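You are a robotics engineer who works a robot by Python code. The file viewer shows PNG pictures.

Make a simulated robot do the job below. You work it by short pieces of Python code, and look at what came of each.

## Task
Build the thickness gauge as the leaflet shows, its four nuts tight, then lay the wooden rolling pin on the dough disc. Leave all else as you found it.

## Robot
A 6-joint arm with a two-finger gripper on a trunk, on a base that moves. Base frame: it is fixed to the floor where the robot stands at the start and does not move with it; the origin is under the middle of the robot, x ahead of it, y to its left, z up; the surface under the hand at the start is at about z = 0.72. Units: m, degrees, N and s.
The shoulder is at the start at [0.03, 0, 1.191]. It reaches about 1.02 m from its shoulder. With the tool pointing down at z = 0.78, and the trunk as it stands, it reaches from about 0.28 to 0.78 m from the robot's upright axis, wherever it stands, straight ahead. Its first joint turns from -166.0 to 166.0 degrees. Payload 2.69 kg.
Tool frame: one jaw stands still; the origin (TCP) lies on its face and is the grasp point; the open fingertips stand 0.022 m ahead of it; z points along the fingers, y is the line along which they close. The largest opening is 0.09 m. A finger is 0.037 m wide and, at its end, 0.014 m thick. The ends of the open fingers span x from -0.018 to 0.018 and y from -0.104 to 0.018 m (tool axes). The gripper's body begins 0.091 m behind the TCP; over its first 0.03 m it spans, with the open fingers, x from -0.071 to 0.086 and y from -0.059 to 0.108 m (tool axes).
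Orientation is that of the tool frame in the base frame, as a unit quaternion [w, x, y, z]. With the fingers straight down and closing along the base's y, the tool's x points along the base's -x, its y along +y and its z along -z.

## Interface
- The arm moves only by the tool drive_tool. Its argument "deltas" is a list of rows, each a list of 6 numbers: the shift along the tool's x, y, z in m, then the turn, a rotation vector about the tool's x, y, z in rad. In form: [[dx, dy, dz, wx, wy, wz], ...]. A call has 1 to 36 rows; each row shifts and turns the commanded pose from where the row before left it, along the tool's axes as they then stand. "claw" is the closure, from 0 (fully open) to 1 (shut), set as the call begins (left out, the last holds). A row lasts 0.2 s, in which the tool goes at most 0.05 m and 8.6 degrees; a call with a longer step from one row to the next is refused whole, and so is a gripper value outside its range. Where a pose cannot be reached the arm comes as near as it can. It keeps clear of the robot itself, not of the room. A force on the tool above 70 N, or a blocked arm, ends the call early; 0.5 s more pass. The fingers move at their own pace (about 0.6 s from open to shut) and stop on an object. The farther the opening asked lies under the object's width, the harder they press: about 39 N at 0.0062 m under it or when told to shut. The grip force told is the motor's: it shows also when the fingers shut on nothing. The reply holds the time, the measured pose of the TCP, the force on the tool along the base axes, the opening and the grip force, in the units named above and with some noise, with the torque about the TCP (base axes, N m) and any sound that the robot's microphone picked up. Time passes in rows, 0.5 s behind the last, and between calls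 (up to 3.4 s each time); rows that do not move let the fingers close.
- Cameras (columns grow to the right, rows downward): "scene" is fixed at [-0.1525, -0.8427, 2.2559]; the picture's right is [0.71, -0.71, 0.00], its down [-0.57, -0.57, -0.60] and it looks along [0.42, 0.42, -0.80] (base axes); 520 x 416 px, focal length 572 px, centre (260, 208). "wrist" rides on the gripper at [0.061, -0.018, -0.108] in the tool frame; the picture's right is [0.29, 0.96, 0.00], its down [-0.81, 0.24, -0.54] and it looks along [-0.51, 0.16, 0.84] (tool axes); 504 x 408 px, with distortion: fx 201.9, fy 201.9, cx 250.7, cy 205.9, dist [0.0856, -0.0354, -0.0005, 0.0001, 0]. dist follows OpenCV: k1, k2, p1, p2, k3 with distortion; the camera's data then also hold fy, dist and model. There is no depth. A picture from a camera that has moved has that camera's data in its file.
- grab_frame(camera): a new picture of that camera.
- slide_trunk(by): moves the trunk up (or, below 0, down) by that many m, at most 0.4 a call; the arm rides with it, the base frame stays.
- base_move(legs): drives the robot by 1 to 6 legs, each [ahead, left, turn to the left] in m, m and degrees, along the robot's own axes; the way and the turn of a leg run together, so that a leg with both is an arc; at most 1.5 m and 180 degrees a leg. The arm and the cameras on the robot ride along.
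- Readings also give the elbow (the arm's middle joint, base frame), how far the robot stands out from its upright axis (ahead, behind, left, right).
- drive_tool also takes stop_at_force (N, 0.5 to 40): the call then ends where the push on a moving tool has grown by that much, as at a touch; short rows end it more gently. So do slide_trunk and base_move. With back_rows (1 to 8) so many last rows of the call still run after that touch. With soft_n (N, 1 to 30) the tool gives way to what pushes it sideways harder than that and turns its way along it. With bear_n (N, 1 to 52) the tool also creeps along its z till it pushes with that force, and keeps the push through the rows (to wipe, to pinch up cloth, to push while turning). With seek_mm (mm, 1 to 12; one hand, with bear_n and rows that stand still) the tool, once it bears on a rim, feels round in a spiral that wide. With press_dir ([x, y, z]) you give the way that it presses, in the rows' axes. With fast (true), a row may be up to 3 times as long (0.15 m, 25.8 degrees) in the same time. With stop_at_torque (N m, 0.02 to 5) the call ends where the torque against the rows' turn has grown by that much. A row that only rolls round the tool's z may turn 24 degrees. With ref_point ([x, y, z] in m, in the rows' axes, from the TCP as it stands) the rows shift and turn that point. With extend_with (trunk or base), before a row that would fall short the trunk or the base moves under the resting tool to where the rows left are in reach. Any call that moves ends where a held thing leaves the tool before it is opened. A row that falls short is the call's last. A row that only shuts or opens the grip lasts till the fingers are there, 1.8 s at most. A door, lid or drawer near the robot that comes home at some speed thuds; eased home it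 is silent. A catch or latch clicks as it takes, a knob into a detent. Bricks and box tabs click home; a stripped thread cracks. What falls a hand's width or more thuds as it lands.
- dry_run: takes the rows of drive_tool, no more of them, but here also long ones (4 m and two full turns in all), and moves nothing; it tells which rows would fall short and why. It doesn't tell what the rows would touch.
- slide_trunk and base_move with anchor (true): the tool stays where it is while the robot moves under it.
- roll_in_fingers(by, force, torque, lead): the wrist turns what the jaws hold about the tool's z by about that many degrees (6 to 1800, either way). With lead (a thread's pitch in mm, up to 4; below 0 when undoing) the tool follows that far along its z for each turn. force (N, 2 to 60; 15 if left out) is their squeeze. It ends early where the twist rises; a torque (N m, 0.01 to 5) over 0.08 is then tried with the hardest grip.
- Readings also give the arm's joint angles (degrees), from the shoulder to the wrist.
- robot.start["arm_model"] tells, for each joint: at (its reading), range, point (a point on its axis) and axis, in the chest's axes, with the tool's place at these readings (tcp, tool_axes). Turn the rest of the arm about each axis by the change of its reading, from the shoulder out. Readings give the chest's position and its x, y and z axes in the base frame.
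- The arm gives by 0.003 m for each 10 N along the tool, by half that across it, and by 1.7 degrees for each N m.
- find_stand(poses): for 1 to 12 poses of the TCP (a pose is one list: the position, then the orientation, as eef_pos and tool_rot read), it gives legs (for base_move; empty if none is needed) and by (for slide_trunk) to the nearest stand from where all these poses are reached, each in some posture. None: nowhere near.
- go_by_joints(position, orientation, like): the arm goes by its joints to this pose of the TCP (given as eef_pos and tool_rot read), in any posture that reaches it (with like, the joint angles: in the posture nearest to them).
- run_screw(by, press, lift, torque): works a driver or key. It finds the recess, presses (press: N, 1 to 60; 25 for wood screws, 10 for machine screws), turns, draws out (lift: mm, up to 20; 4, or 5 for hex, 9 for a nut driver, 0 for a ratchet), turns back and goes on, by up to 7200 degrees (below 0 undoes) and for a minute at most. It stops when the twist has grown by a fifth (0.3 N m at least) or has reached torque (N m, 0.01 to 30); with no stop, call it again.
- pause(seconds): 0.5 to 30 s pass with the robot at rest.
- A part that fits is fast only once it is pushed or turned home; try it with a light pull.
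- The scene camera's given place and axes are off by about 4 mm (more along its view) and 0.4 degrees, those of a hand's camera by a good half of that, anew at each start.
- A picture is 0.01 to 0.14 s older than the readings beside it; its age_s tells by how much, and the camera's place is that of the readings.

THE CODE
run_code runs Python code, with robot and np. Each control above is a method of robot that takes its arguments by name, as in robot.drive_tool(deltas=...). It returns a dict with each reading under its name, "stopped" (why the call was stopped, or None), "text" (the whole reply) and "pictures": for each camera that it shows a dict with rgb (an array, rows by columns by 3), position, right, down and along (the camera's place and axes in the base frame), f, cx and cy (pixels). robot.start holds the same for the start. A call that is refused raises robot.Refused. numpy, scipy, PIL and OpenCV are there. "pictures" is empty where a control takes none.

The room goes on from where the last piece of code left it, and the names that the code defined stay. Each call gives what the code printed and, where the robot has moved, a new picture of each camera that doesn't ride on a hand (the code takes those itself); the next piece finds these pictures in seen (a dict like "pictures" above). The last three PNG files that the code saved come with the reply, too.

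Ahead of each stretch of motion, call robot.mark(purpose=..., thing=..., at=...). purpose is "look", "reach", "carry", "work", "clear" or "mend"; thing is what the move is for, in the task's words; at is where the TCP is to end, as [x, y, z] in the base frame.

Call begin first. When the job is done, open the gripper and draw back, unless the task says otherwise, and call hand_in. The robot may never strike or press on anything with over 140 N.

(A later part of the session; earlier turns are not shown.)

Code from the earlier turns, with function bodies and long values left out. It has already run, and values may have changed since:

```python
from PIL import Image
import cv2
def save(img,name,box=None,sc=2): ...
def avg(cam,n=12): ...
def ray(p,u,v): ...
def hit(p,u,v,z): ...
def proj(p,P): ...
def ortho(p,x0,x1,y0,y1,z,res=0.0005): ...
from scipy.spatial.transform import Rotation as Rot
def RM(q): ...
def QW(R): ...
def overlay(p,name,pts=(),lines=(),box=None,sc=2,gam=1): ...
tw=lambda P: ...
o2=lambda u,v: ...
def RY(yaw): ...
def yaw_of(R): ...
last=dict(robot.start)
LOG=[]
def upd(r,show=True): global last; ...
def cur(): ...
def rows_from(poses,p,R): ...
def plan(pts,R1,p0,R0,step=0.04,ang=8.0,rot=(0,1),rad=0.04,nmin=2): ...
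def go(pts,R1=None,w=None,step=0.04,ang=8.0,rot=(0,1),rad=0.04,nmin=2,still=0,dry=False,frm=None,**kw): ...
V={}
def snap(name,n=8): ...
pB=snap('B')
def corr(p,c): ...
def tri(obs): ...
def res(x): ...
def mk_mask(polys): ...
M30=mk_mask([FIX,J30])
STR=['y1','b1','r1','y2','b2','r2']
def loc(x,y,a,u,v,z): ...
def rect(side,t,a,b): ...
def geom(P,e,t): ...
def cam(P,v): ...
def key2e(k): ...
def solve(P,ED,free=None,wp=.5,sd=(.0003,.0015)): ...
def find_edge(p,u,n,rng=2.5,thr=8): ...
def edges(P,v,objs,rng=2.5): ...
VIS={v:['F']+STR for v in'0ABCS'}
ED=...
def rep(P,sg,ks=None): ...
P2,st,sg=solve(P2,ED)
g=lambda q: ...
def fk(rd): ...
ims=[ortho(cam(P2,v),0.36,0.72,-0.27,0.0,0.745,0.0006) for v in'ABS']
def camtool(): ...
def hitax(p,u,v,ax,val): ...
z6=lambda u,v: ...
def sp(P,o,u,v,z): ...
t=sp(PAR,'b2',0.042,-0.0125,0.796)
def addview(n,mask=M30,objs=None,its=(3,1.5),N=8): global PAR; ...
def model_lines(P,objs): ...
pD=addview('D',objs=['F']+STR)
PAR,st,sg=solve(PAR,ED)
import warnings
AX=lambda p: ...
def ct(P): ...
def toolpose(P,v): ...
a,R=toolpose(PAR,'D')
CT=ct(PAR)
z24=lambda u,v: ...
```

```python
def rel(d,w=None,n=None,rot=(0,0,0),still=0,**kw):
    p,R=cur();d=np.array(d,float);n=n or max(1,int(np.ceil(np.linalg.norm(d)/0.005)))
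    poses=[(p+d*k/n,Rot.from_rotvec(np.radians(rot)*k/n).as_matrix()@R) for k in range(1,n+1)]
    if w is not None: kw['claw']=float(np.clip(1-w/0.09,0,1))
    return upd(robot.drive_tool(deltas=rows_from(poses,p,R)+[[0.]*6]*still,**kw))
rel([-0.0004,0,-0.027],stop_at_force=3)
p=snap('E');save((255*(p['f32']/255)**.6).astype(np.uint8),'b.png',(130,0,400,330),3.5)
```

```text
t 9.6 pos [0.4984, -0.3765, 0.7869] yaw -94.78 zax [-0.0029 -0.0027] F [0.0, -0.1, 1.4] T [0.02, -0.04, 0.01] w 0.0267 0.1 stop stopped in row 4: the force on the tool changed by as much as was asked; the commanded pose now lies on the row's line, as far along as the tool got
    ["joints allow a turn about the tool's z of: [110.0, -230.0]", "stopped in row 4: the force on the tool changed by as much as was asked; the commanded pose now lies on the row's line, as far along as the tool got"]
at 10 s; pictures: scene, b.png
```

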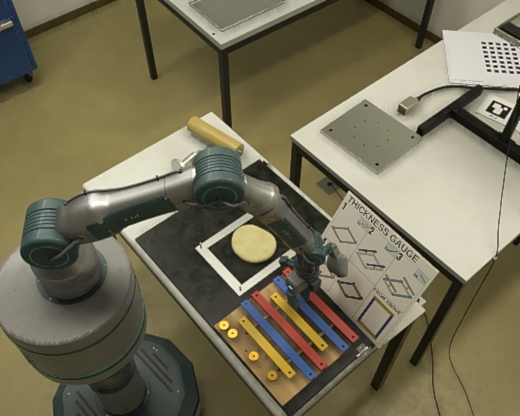

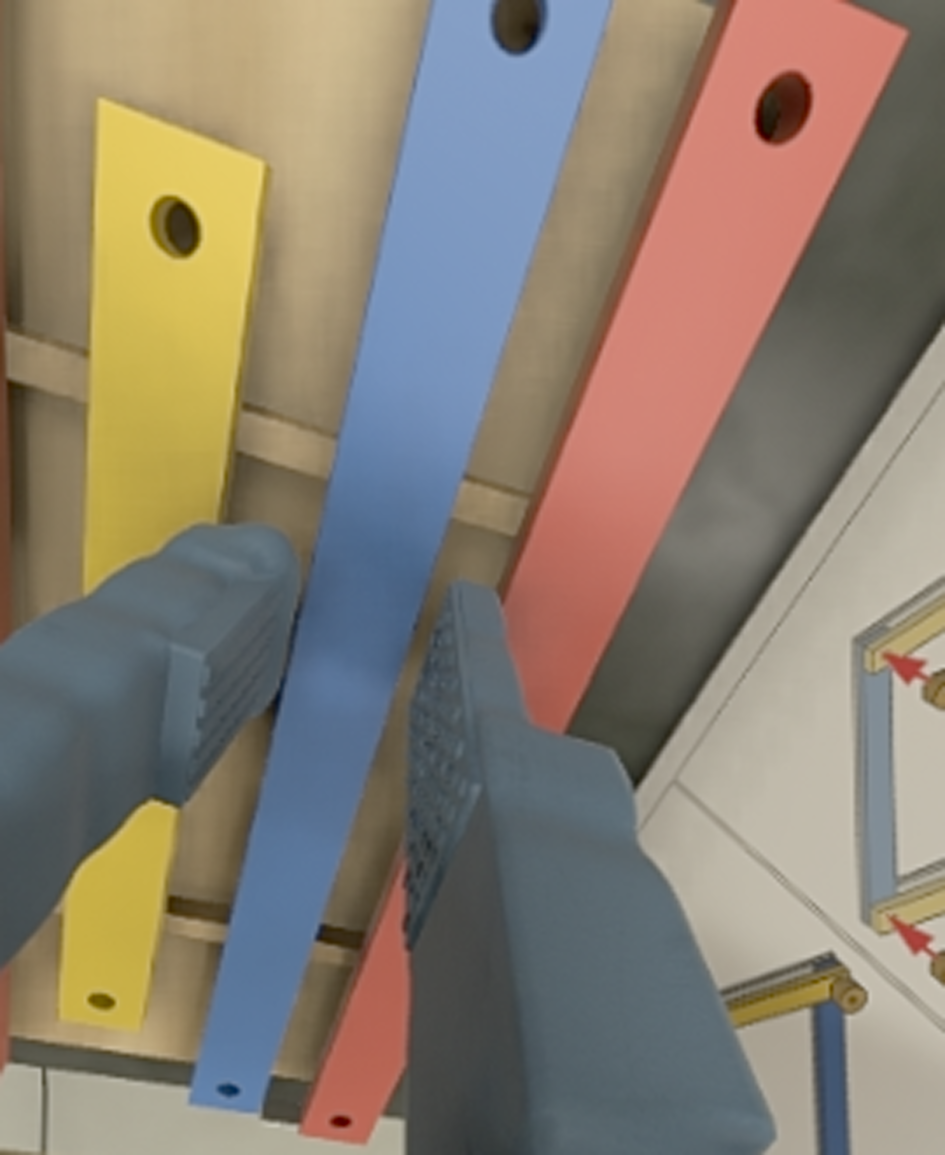

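```python
def quick(n,objs,mask=M30,its=(3,1.5),N=8):
    global PAR
    p=snap(n,N);p['mask']=mask;VIS[n]=objs
    ks=['d%s_%d'%(n,i) for i in range(6)]
    for k in ks:PAR[k]=0
    for r_ in its:
        ED[n]=edges(PAR,n,objs,r_);PAR,st,sg=solve(PAR,{n:ED[n]},ks)
    a,R=toolpose(PAR,n);print(n,st.get('e'+n),'tool by picture',a,'yaw %.2f'%yaw_of(R),R[:2,2],'minus reading',a-p['tcp']);return a,R
a,R=quick('E',STR)
for o in('y2','b2','r2'):print(o,[(R.T@(sp(PAR,o,.042,s*PAR['hw'],PAR['z_'+o[0]])-a)) for s in(1,-1)])
print(toolpose(PAR,'D')[0]);print(LOG[-2]['joint angles'],LOG[-1]['joint angles'],fk(LOG[-2])[0],fk(LOG[-1])[0],LOG[-2]['chest position'],LOG[-1]['chest position'])
```

```text
E (712, 0.16) tool by picture [ 0.499  -0.3766  0.7862] yaw -94.74 [-0.0031 -0.0023] minus reading [ 0.0006 -0.0001 -0.0007]
y2 [array([ 0.0006, -0.0692,  0.0279]), array([ 0.0006, -0.0455,  0.0279])]
b2 [array([ 0.0002, -0.0266,  0.0296]), array([ 0.0002, -0.003 ,  0.0295])]
r2 [array([0.0009, 0.0119, 0.0245]), array([0.0008, 0.0356, 0.0244])]
[ 0.4977 -0.3765  0.7957]
[38.8, 62.4, 0.0, 88.1, -0.3, 29.3, 56.2] [38.7, 63.6, 0.0, 87.4, -0.3, 28.8, 56.3] [ 0.4947 -0.3779  0.7965] [ 0.4957 -0.3774  0.7867] [0.0027, -0.003, 1.189] [0.0027, -0.003, 1.189]
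at 10 s; pictures: none, as the robot has not moved
```

```python
def path(ds,w=None,still=0,**kw):
    p,R=cur();poses=[(p+np.array(d,float),R) for d in ds]
    if w is not None: kw['claw']=float(np.clip(1-w/0.09,0,1))
    return upd(robot.drive_tool(deltas=rows_from(poses,p,R)+[[0.]*6]*still,**kw))
path([[-0.002,0,0.0007],[-0.0036,0.0003,0.0005],[-0.0036,0.0003,-0.001],[-0.0036,0.0003,-0.003]],stop_at_force=4,still=2)
a,R=quick('F1',STR)
for o in('y2','b2','r2'):print(o,[(R.T@(sp(PAR,o,.042,s*PAR['hw'],PAR['z_'+o[0]])-a)) for s in(1,-1)])
```

```text
t 11.0 pos [0.4939, -0.3776, 0.7833] yaw -94.78 zax [-0.0029 -0.0027] F [-0.2, 1.1, 0.2] T [-0.03, 0.0, 0.02] w 0.0267 0.0 stop None
    ['mean force: [-0.43, -0.13, -0.1]', "joints allow a turn about the tool's z of: [110.0, -230.0]"]
F1 (752, 0.17) tool by picture [ 0.4938 -0.3768  0.7835] yaw -94.73 [-0.0037 -0.003 ] minus reading [-0.0001  0.0008  0.0002]
y2 [array([ 0.0012, -0.064 ,  0.0252]), array([ 0.0012, -0.0404,  0.0251])]
b2 [array([ 0.0009, -0.0214,  0.0269]), array([0.0008, 0.0022, 0.0268])]
r2 [array([0.0015, 0.0171, 0.0217]), array([0.0014, 0.0407, 0.0216])]
at 11 s; pictures: scene
```

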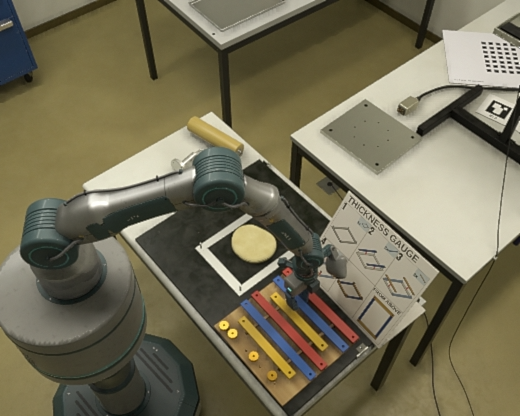

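```python
path([[0.0016,-0.0001,0],[0.0032,-0.0003,-0.0003],[0.0032,-0.0003,-0.002],[0.003,-0.0003,-0.005],[0.0028,-0.0003,-0.009],[0.0026,-0.0003,-0.0125]],stop_at_force=5,still=2)
a,R=quick('F2',['y1','b1','r1','y2'])
for o in('y2','b2','r2'):print(o,[(R.T@(sp(PAR,o,.042,s*PAR['hw'],PAR['z_'+o[0]])-a)) for s in(1,-1)])
overlay(cam(PAR,'F2'),'a.png',lines=model_lines(PAR,['y2','b2','r2']),box=(130,0,400,330),sc=3.5,gam=.6)
```

```text
t 13.0 pos [0.4983, -0.3781, 0.7748] yaw -94.78 zax [-0.0043 -0.0012] F [-0.3, -0.2, -0.3] T [0.0, 0.0, 0.0] w 0.0267 0.0 stop stopped in row 7: the force on the tool changed by as much as was asked; the commanded pose now lies on the row's line, as far along as the tool got
    ["joints allow a turn about the tool's z of: [110.0, -230.0]", "stopped in row 7: the force on the tool changed by as much as was asked; the commanded pose now lies on the row's line, as far along as the tool got"]
F2 (372, 0.13) tool by picture [ 0.4978 -0.3778  0.7738] yaw -94.76 [-0.0029 -0.0021] minus reading [-0.0005  0.0003 -0.001 ]
y2 [array([ 0.0019, -0.0682,  0.0155]), array([ 0.0019, -0.0445,  0.0155])]
b2 [array([ 0.0015, -0.0256,  0.0172]), array([ 0.0015, -0.0019,  0.0171])]
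r2 [array([0.0021, 0.0129, 0.0121]), array([0.0021, 0.0366, 0.012 ])]
at 13 s; pictures: scene, a.png
```

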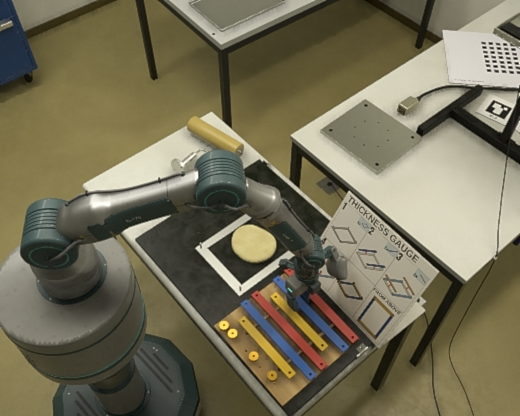

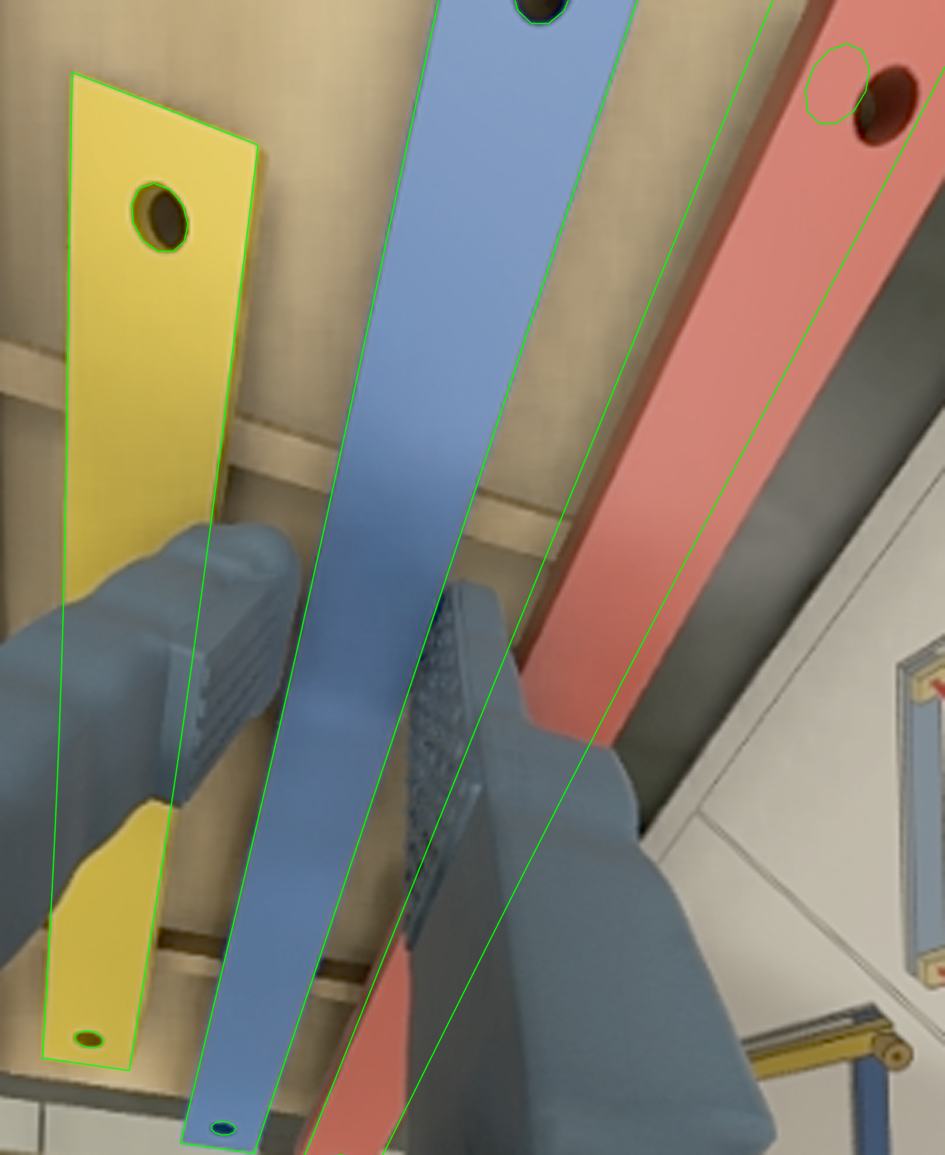

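```python
p=V['F2'];c=cam(PAR,'F2')
save((255*(p['f32']/255)**.5).astype(np.uint8),'a.png',(165,135,295,300),7)
col=p['f32'][258:282,180].mean(1);print(np.round(col));col=p['f32'][266:292,227].mean(1);print(np.round(col))
X=hit(c,130+885/3.5,105/3.5,PAR['z_r']);print('red hole',R.T@(X-a))
for u in[(525,678),(580,540),(305,1154)]:print(R.T@(hit(c,130+u[0]/3.5,u[1]/3.5,PAR['z_r'])-a))
save((255*(V['0']['f32']/255)**.5).astype(np.uint8),'b.png',(0,100,130,330),5)
```

```text
[64. 63. 62. 61. 57. 56. 58. 36. 16. 15. 17. 19. 19. 27. 73. 85. 80. 80. 82. 76. 69. 70. 69. 69.]
[50. 48. 47. 45. 43. 43. 42. 40. 23. 11. 13. 14. 14. 13. 35. 62. 57. 58. 59. 54. 22. 21. 22. 22. 21. 21.]
red hole [0.0958 0.032  0.0118]
[0.0058 0.0187 0.0121]
[0.0339 0.0179 0.012 ]
[-0.1752  0.0135  0.0125]
at 13 s; pictures: a.png, b.png
```

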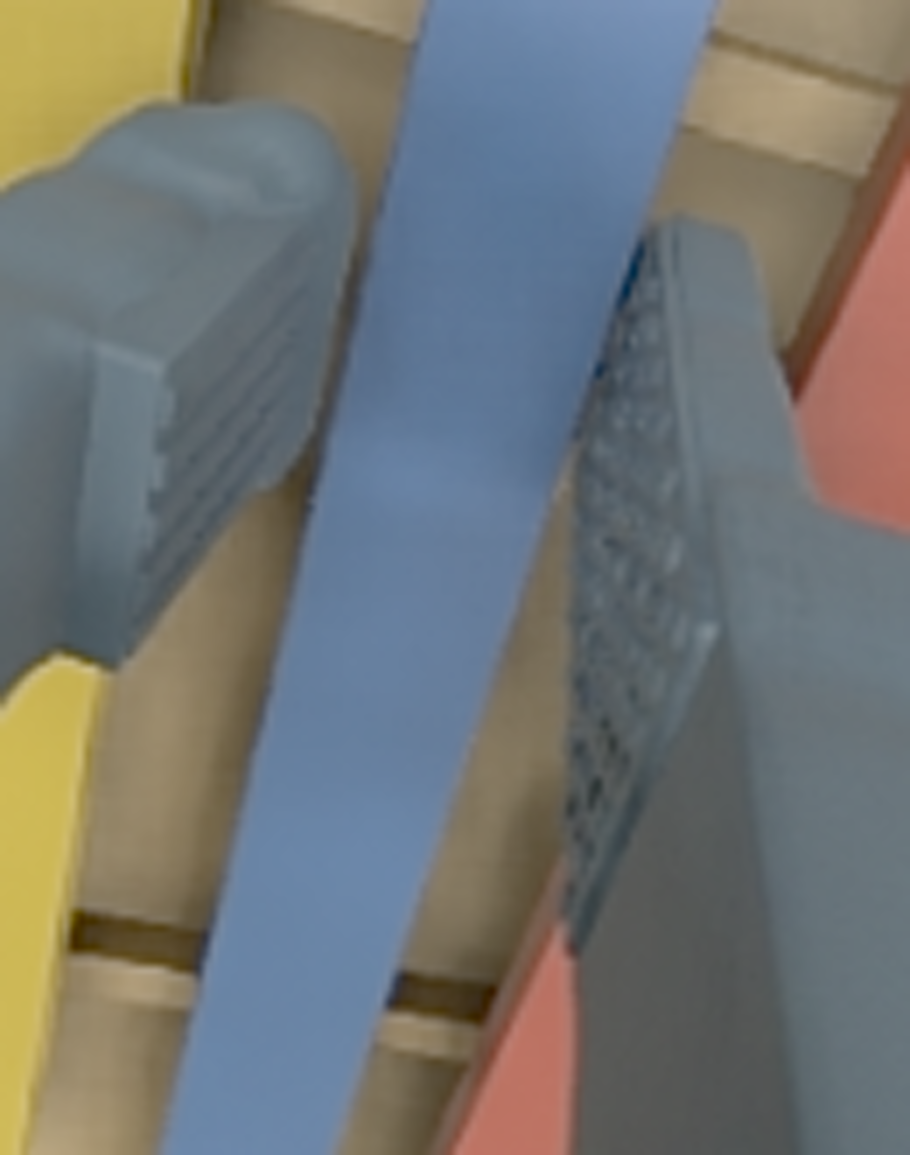

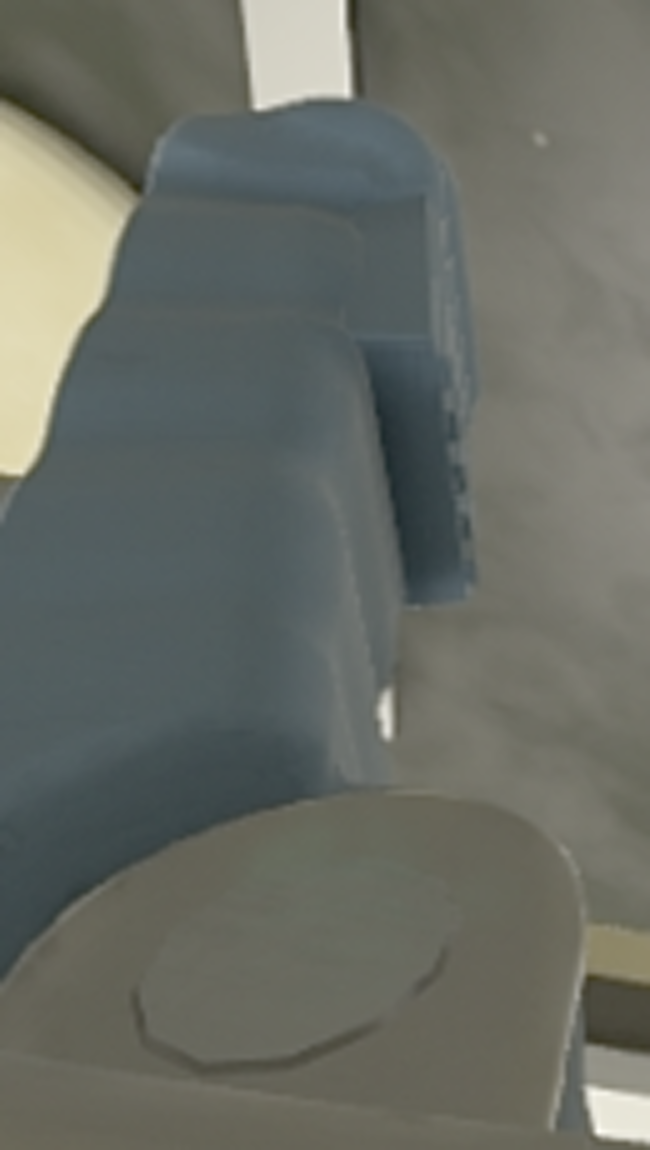

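```python
path([[-0.0006,0,0],[-0.001,0,0]],w=0.0175,still=2)
p=snap('G0');save((255*(p['f32']/255)**.6).astype(np.uint8),'a.png',(130,0,400,345),3)
if last['finger_force']>20 and last['gripper_width']>0.0195:
    robot.mark(purpose='carry',thing='first blue strip',at=[0.49,-0.216,0.765])
    go(cur()[0]+[0,0,0.035],step=0.012,still=1)
    p=snap('G1');save((255*(p['f32']/255)**.6).astype(np.uint8),'b.png',(130,0,400,345),3)
```

```text
t 14.1 pos [0.4954, -0.3776, 0.7739] yaw -94.78 zax [-0.0057  0.0002] F [1.1, 0.6, 3.1] T [0.05, 0.05, -0.02] w 0.0175 0.0 stop None
    ['mean force: [0.59, 0.71, 3.45]', "joints allow a turn about the tool's z of: [110.0, -230.0]"]
at 14 s; pictures: scene, a.png
```

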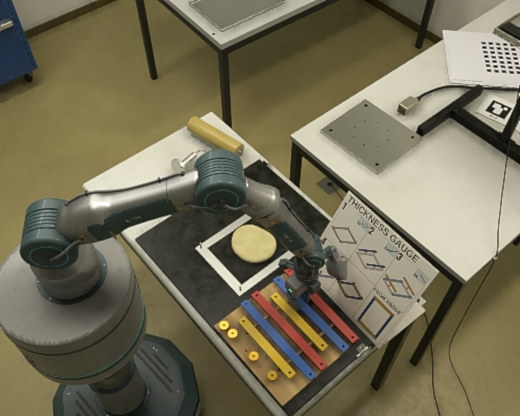

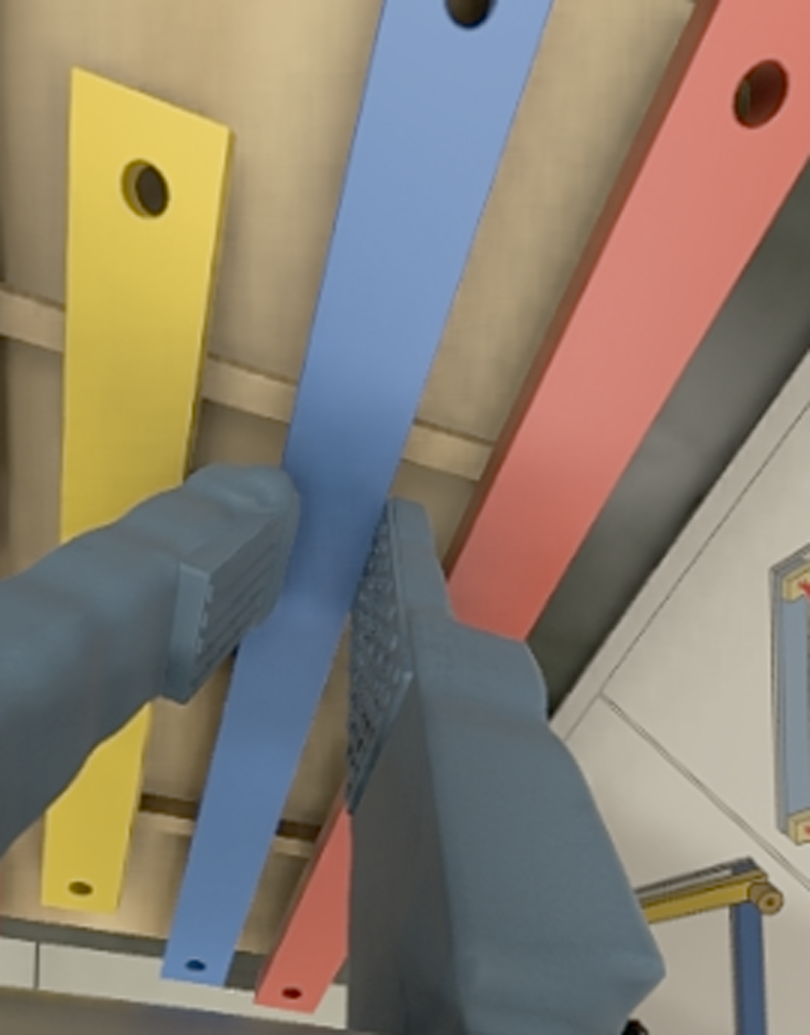

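```python
a,R=quick('G0',['y1','b1','r1','y2'])
for o in('y2','b2'):print(o,[(R.T@(sp(PAR,o,.042,s*PAR['hw'],PAR['z_'+o[0]])-a)) for s in(1,-1)])
robot.mark(purpose='mend',thing='first blue strip',at=[0.496,-0.3776,0.7685])
path([[0.0002,0,0.0004],[0.0004,0,0.0004],[0.0004,0,-0.001],[0.0003,0,-0.0025],[0.0002,0,-0.004],[0.0,0,-0.005]],w=0.029,still=2,stop_at_force=6)
a,R=quick('G1',['y1','b1','r1'])
for o in('y2','b2'):print(o,[(R.T@(sp(PAR,o,.042,s*PAR['hw'],PAR['z_'+o[0]])-a)) for s in(1,-1)])
overlay(cam(PAR,'G1'),'a.png',lines=model_lines(PAR,['y2','b2']),box=(130,0,400,330),sc=3.5,gam=.6)
```

```text
G0 (377, 0.16) tool by picture [ 0.4968 -0.3778  0.7748] yaw -94.77 [-0.0048 -0.0004] minus reading [ 0.0014 -0.0002  0.0009]
y2 [array([ 0.0019, -0.0672,  0.0167]), array([ 0.0019, -0.0435,  0.0166])]
b2 [array([ 0.0015, -0.0246,  0.0182]), array([ 0.0015, -0.0009,  0.0181])]
t 15.2 pos [0.4961, -0.3781, 0.7755] yaw -94.78 zax [-0.0057  0.0002] F [-0.2, -1.6, -1.4] T [-0.02, 0.0, 0.02] w 0.0285 0.1 stop stopped in row 1: the force on the tool changed by as much as was asked; the commanded pose now lies on the row's line, as far along as the tool got
    ["joints allow a turn about the tool's z of: [110.0, -230.0]", "stopped in row 1: the force on the tool changed by as much as was asked; the commanded pose now lies on the row's line, as far along as the tool got"]
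G1 (268, 0.15) tool by picture [ 0.497  -0.3789  0.7759] yaw -94.76 [-0.0062  0.0003] minus reading [ 0.0009 -0.0008  0.0004]
y2 [array([ 0.0029, -0.0674,  0.0178]), array([ 0.0029, -0.0437,  0.0177])]
b2 [array([ 0.0026, -0.0248,  0.0194]), array([ 0.0026, -0.0011,  0.0192])]
at 15 s; pictures: scene, a.png
```

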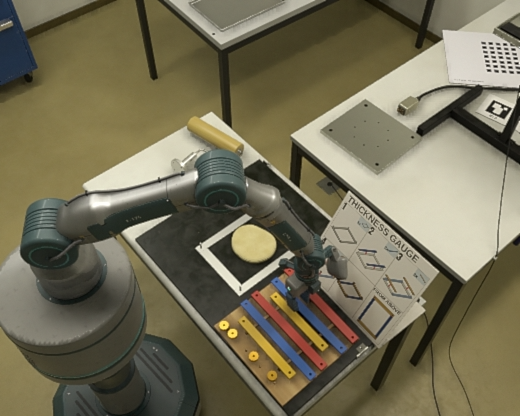

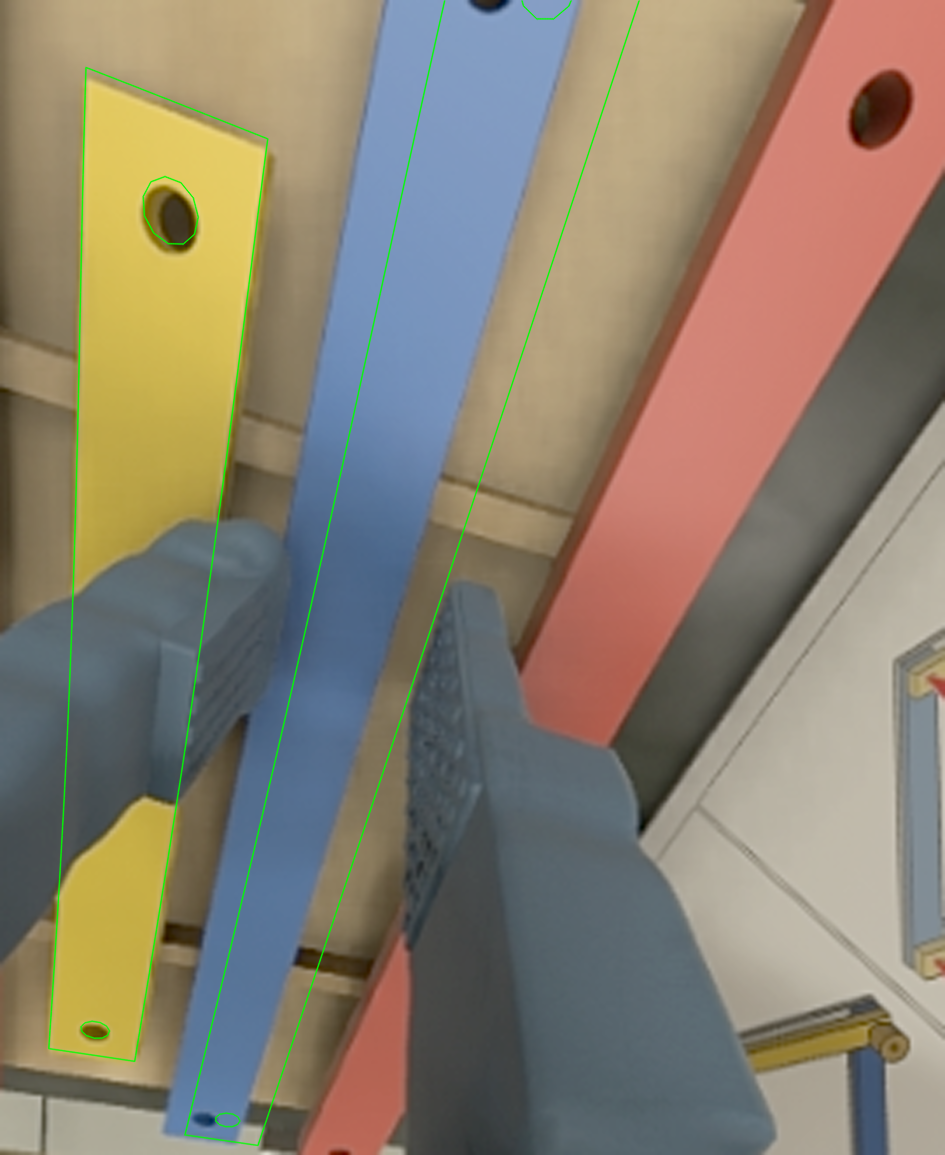

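```python
def newstrip(o,v,uL,uR):
    c=cam(PAR,v);A=hit(c,*uL,PAR['z_'+o[0]]);B=hit(c,*uR,PAR['z_'+o[0]]);d=(A-B)/np.linalg.norm(A-B);h=PAR['sb' if o[0]=='y' else'sa']
    PAR[o+'x'],PAR[o+'y']=(A-d*h)[:2];PAR[o+'a']=np.arctan2(d[1],d[0])
z35=lambda u,v:(130+(u+.5)/3.5-.5,(v+.5)/3.5-.5)
newstrip('b3','G1',z35(489,-17),z35(204,1119));newstrip('r3','G1',z35(881,109),z35(340,1155))
ks=[o+k for o in('b3','r3') for k in'xya']+['dG1_%d'%i for i in range(6)]
for r_ in(3,2,1.5):
    ED['G1']=edges(PAR,'G1',['y1','b1','r1','y2','b3','r3'],r_);PAR,st,sg=solve(PAR,{'G1':ED['G1']},ks)
print(st['eG1']);rep(PAR,sg,ks)
a,R=toolpose(PAR,'G1');print(a)
for u in(.042,.131):
  for o in('y2','b3','r3'):print(o,[(R.T@(sp(PAR,o,u,s*PAR['hw'],PAR['z_'+o[0]])-a)) for s in(1,-1)])
print('yellow end',R.T@(sp(PAR,'y2',PAR['sb']+PAR['ex'],-.012,.758)-a),'blue end',R.T@(sp(PAR,'b3',PAR['sa']+PAR['ex'],0,.758)-a))
overlay(cam(PAR,'G1'),'a.png',lines=model_lines(PAR,['y2','b3','r3']),box=(130,0,430,345),sc=3,gam=.6)
CT=ct(PAR)
def sym(un,uf,cx=.062):
    o,d=ray(CT,*un);_,e=ray(CT,*uf);d=d/d[2];e=e/e[2];dz=-2*cx/(d[0]+e[0]);o=o.copy();o[0]=cx;return o+d*dz,o+e*dz
print(sym((85.2,167.2),(94,219.2)),sym((183.8,185.1),(178.8,228.8)),sym(z6(658,218),z6(583,420)),sym(z6(700,567),z6(578,850)))
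```

```text
(715, 0.16)
b3x=473.66(0.05) b3y=-416.59(0.37) b3a=85.25(0.03) r3x=522.08(0.08) r3y=-419.88(0.05) r3a=83.49(0.04) dG1_0=0.22(0.05) dG1_1=-1.21(0.09) dG1_2=0.12(0.05) dG1_3=0.34(0.42) dG1_4=0.67(0.29) dG1_5=1.26(0.49)
[ 0.4971 -0.3778  0.7758]
y2 [array([ 0.0018, -0.0674,  0.0178]), array([ 0.0018, -0.0437,  0.0176])]
b3 [array([ 0.0014, -0.0318,  0.0193]), array([ 0.0014, -0.0082,  0.0192])]
r3 [array([0.0025, 0.0179, 0.014 ]), array([0.0017, 0.0416, 0.0138])]
y2 [array([ 0.0908, -0.0674,  0.0178]), array([ 0.0908, -0.0437,  0.0177])]
b3 [array([ 0.0904, -0.0319,  0.0194]), array([ 0.0904, -0.0082,  0.0192])]
r3 [array([0.0914, 0.0207, 0.014 ]), array([0.0907, 0.0443, 0.0139])]
yellow end [ 0.0696 -0.0436  0.0181] blue end [ 0.1069 -0.02    0.018 ]
(array([ 0.0131, -0.0735, -0.0302]), array([-0.0131, -0.0727, -0.0302])) (array([ 0.0132, -0.037 , -0.0247]), array([-0.0132, -0.0364, -0.0247])) (array([0.0144, 0.0014, 0.0256]), array([-0.0144,  0.0006,  0.0256])) (array([ 0.015 ,  0.0012, -0.0422]), array([-0.015 ,  0.0011, -0.0422]))
at 15 s; pictures: a.png
```

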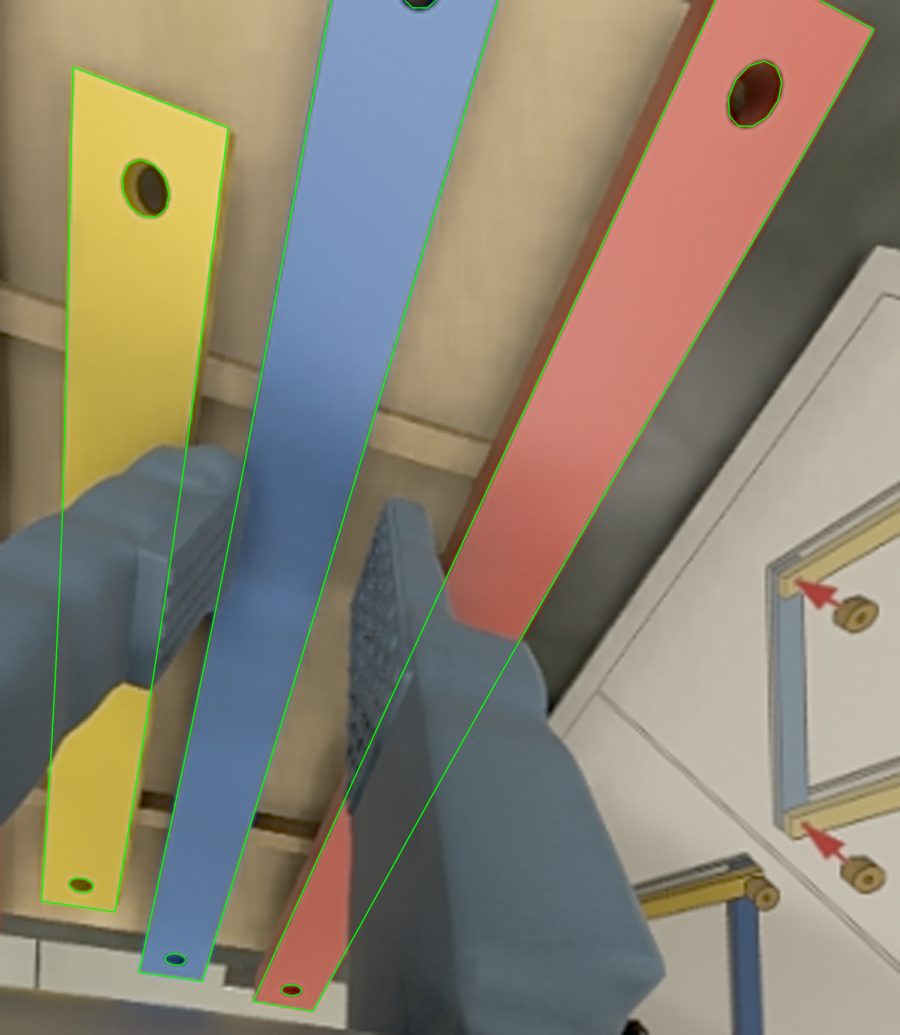

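```python
p,_=cur();d=R@np.array([0.0895,-0.0062,0]);d[2]=0
robot.mark(purpose='reach',thing='first blue strip',at=[float(x) for x in p+d+[0,0,-0.007]])
go([p+[-0.003,0.004,0.007],p+d+[0,-0.004,0.007],p+d+[0,0,0.002]],w=0.033,step=0.025,rad=0.008,still=2)
a,R=quick('H0',['F','y1','b1','r1','y2','b3','r3'])
def inT(o,u,a,R):print(o,[(R.T@(sp(PAR,o,u,s*PAR['hw'],PAR['z_'+o[0]])-a)) for s in(1,-1)])
inT('b3',PAR['sa'],a,R);inT('r3',PAR['sa'],a,R);inT('y2',.11,a,R)
overlay(cam(PAR,'H0'),'a.png',lines=model_lines(PAR,['F','y2','b3','r3']),sc=2.4,gam=.6)
```

```text
t 16.8 pos [0.4983, -0.287, 0.7772] yaw -94.78 zax [-0.0043 -0.0012] F [0.3, -0.2, -0.8] T [0.01, 0.03, 0.02] w 0.032 0.0 stop None
    ['mean force: [0.06, 0.27, 0.05]', "joints allow a turn about the tool's z of: [110.0, -230.0]"]
H0 (603, 0.22) tool by picture [ 0.4978 -0.2878  0.7768] yaw -94.79 [-0.0057 -0.0002] minus reading [-0.0005 -0.0008 -0.0004]
b3 [array([ 0.0054, -0.0251,  0.0202]), array([ 0.0054, -0.0014,  0.0201])]
r3 [array([0.0064, 0.0276, 0.0149]), array([0.0057, 0.0513, 0.0148])]
y2 [array([-0.0199, -0.0606,  0.0186]), array([-0.0199, -0.0369,  0.0185])]
at 17 s; pictures: scene, a.png
```

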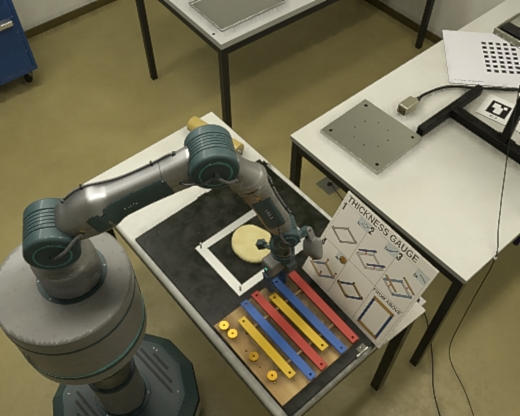

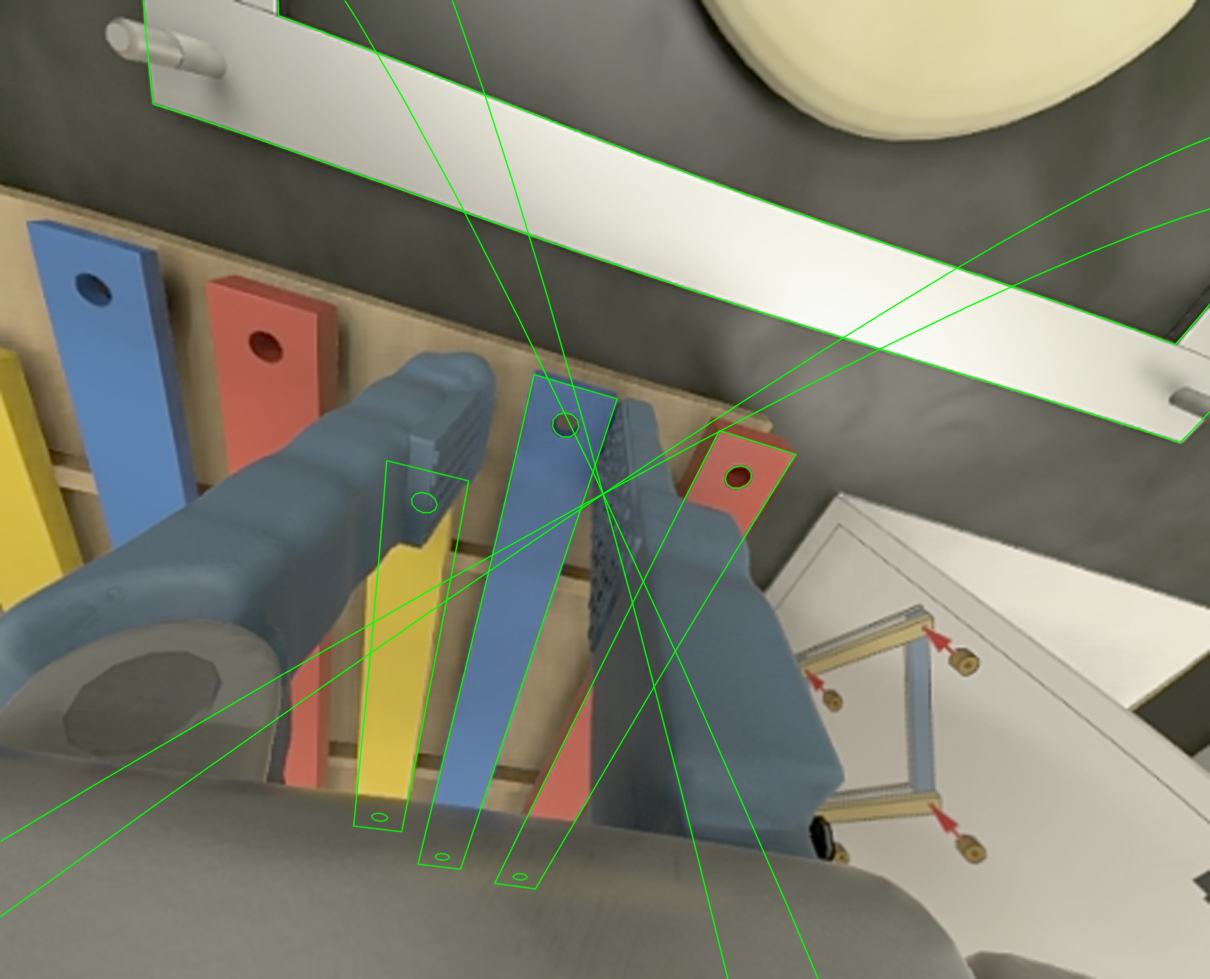

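```python
def overlay(p,name,pts=(),lines=(),box=None,sc=2,gam=1):
    img=p['rgb']
    if gam!=1: img=(255*(img/255)**gam).astype(np.uint8)
    if box is None: box=(0,0,img.shape[1],img.shape[0])
    im=cv2.resize(np.ascontiguousarray(img[box[1]:box[3],box[0]:box[2]]),None,fx=sc,fy=sc,interpolation=cv2.INTER_CUBIC)
    f=lambda P:((proj(p,P)-box[:2]+.5)*sc-.5)
    okf=lambda P:(np.atleast_2d(P)-p['position'])@p['along']>.5*np.linalg.norm(np.atleast_2d(P)-p['position'],axis=1)
    for P in pts:
        if okf(P)[0]:u=f(P)[0]; cv2.drawMarker(im,(int(round(u[0])),int(round(u[1]))),(255,0,255),cv2.MARKER_CROSS,9,1)
    for L in lines:
        L=np.array(L); L=np.concatenate([np.linspace(L[i],L[i+1],8) for i in range(len(L)-1)]);L=L[okf(L)]
        if len(L)>1:cv2.polylines(im,[np.round(f(L)*16).astype(np.int32)],False,(0,255,0),1,cv2.LINE_AA,4)
    Image.fromarray(im).save(name)
path([[0,0.0003,-0.0025],[0,0.0005,-0.005],[-0.0002,0.0005,-0.007],[-0.0004,0.0005,-0.0083]],stop_at_force=5,still=1)
a,R=quick('H1',['F','y1','b1','r1','r3']);inT('b3',PAR['sa'],a,R)
overlay(cam(PAR,'H1'),'a.png',lines=model_lines(PAR,['y2','b3']),box=(130,100,350,345),sc=4,gam=.6)
```

```text
t 18.0 pos [0.4977, -0.2876, 0.7697] yaw -94.78 zax [-0.0028  0.0001] F [-0.8, 0.0, -0.5] T [0.03, 0.03, -0.02] w 0.032 0.0 stop None
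    ["joints allow a turn about the tool's z of: [110.0, -230.0]"]
H1 (497, 0.29) tool by picture [ 0.4976 -0.2876  0.7698] yaw -94.80 [-0.0034 -0.0001] minus reading [-0.0001  0.      0.0001]
b3 [array([ 0.0051, -0.025 ,  0.0132]), array([ 0.0051, -0.0013,  0.0131])]
at 18 s; pictures: scene, a.png
```

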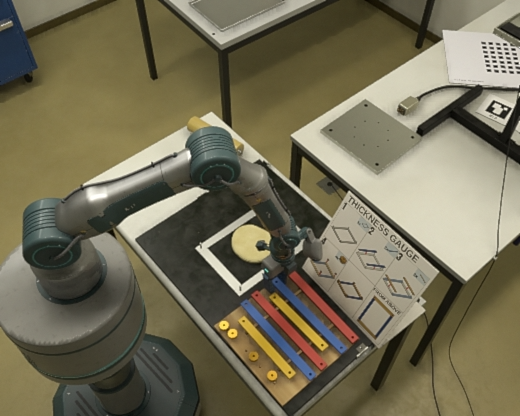

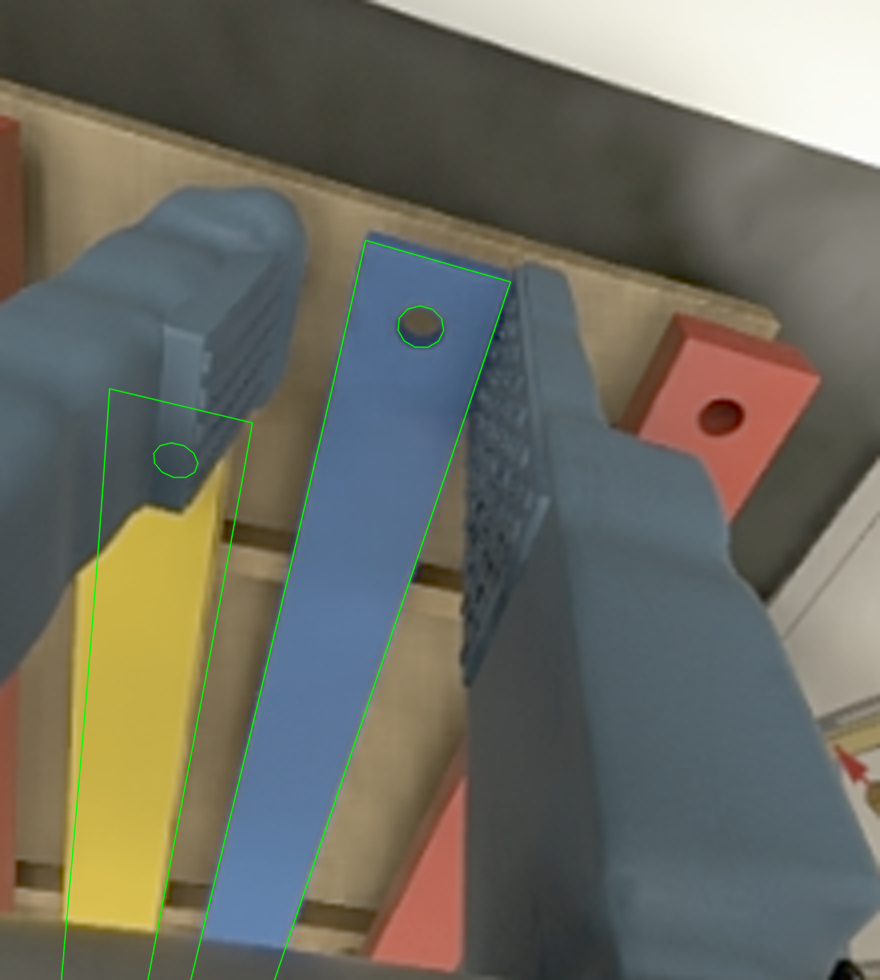

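```python
path([[-0.0003,0,-0.0007],[-0.0006,0,-0.0007]],w=0.0165,still=3)
p=snap('H2');save((255*(p['f32']/255)**.6).astype(np.uint8),'a.png',(130,100,350,345),4)
if last['finger_force']>20 and last['gripper_width']>0.0195:
    robot.mark(purpose='carry',thing='first blue strip',at=[0.40,-0.209,0.765])
    go(cur()[0]+[0,0,0.04],step=0.014,still=1)
    p=snap('H3');save((255*(p['f32']/255)**.6).astype(np.uint8),'b.png',(130,100,350,345),4)
```

```text
t 19.6 pos [0.4969, -0.2884, 0.7694] yaw -94.94 zax [-0.0071 -0.0011] F [0.0, 0.2, 1.2] T [-0.03, -0.02, -0.03] w 0.0233 38.8 stop None
    ['mean force: [-0.62, 0.24, 1.48]', "joints allow a turn about the tool's z of: [110.0, -230.0]"]
t 20.9 pos [0.4956, -0.2866, 0.8086] yaw -94.78 zax [-0.0057  0.0002] F [-0.5, -0.5, 0.0] T [-0.01, 0.0, -0.01] w 0.016 0.1 stop stopped in row 5: the held thing left the tool; the commanded pose is now the measured one
    ["joints allow a turn about the tool's z of: [110.0, -230.0]", 'stopped in row 5: the held thing left the tool; the commanded pose is now the measured one']
at 21 s; pictures: scene, a.png, b.png
```

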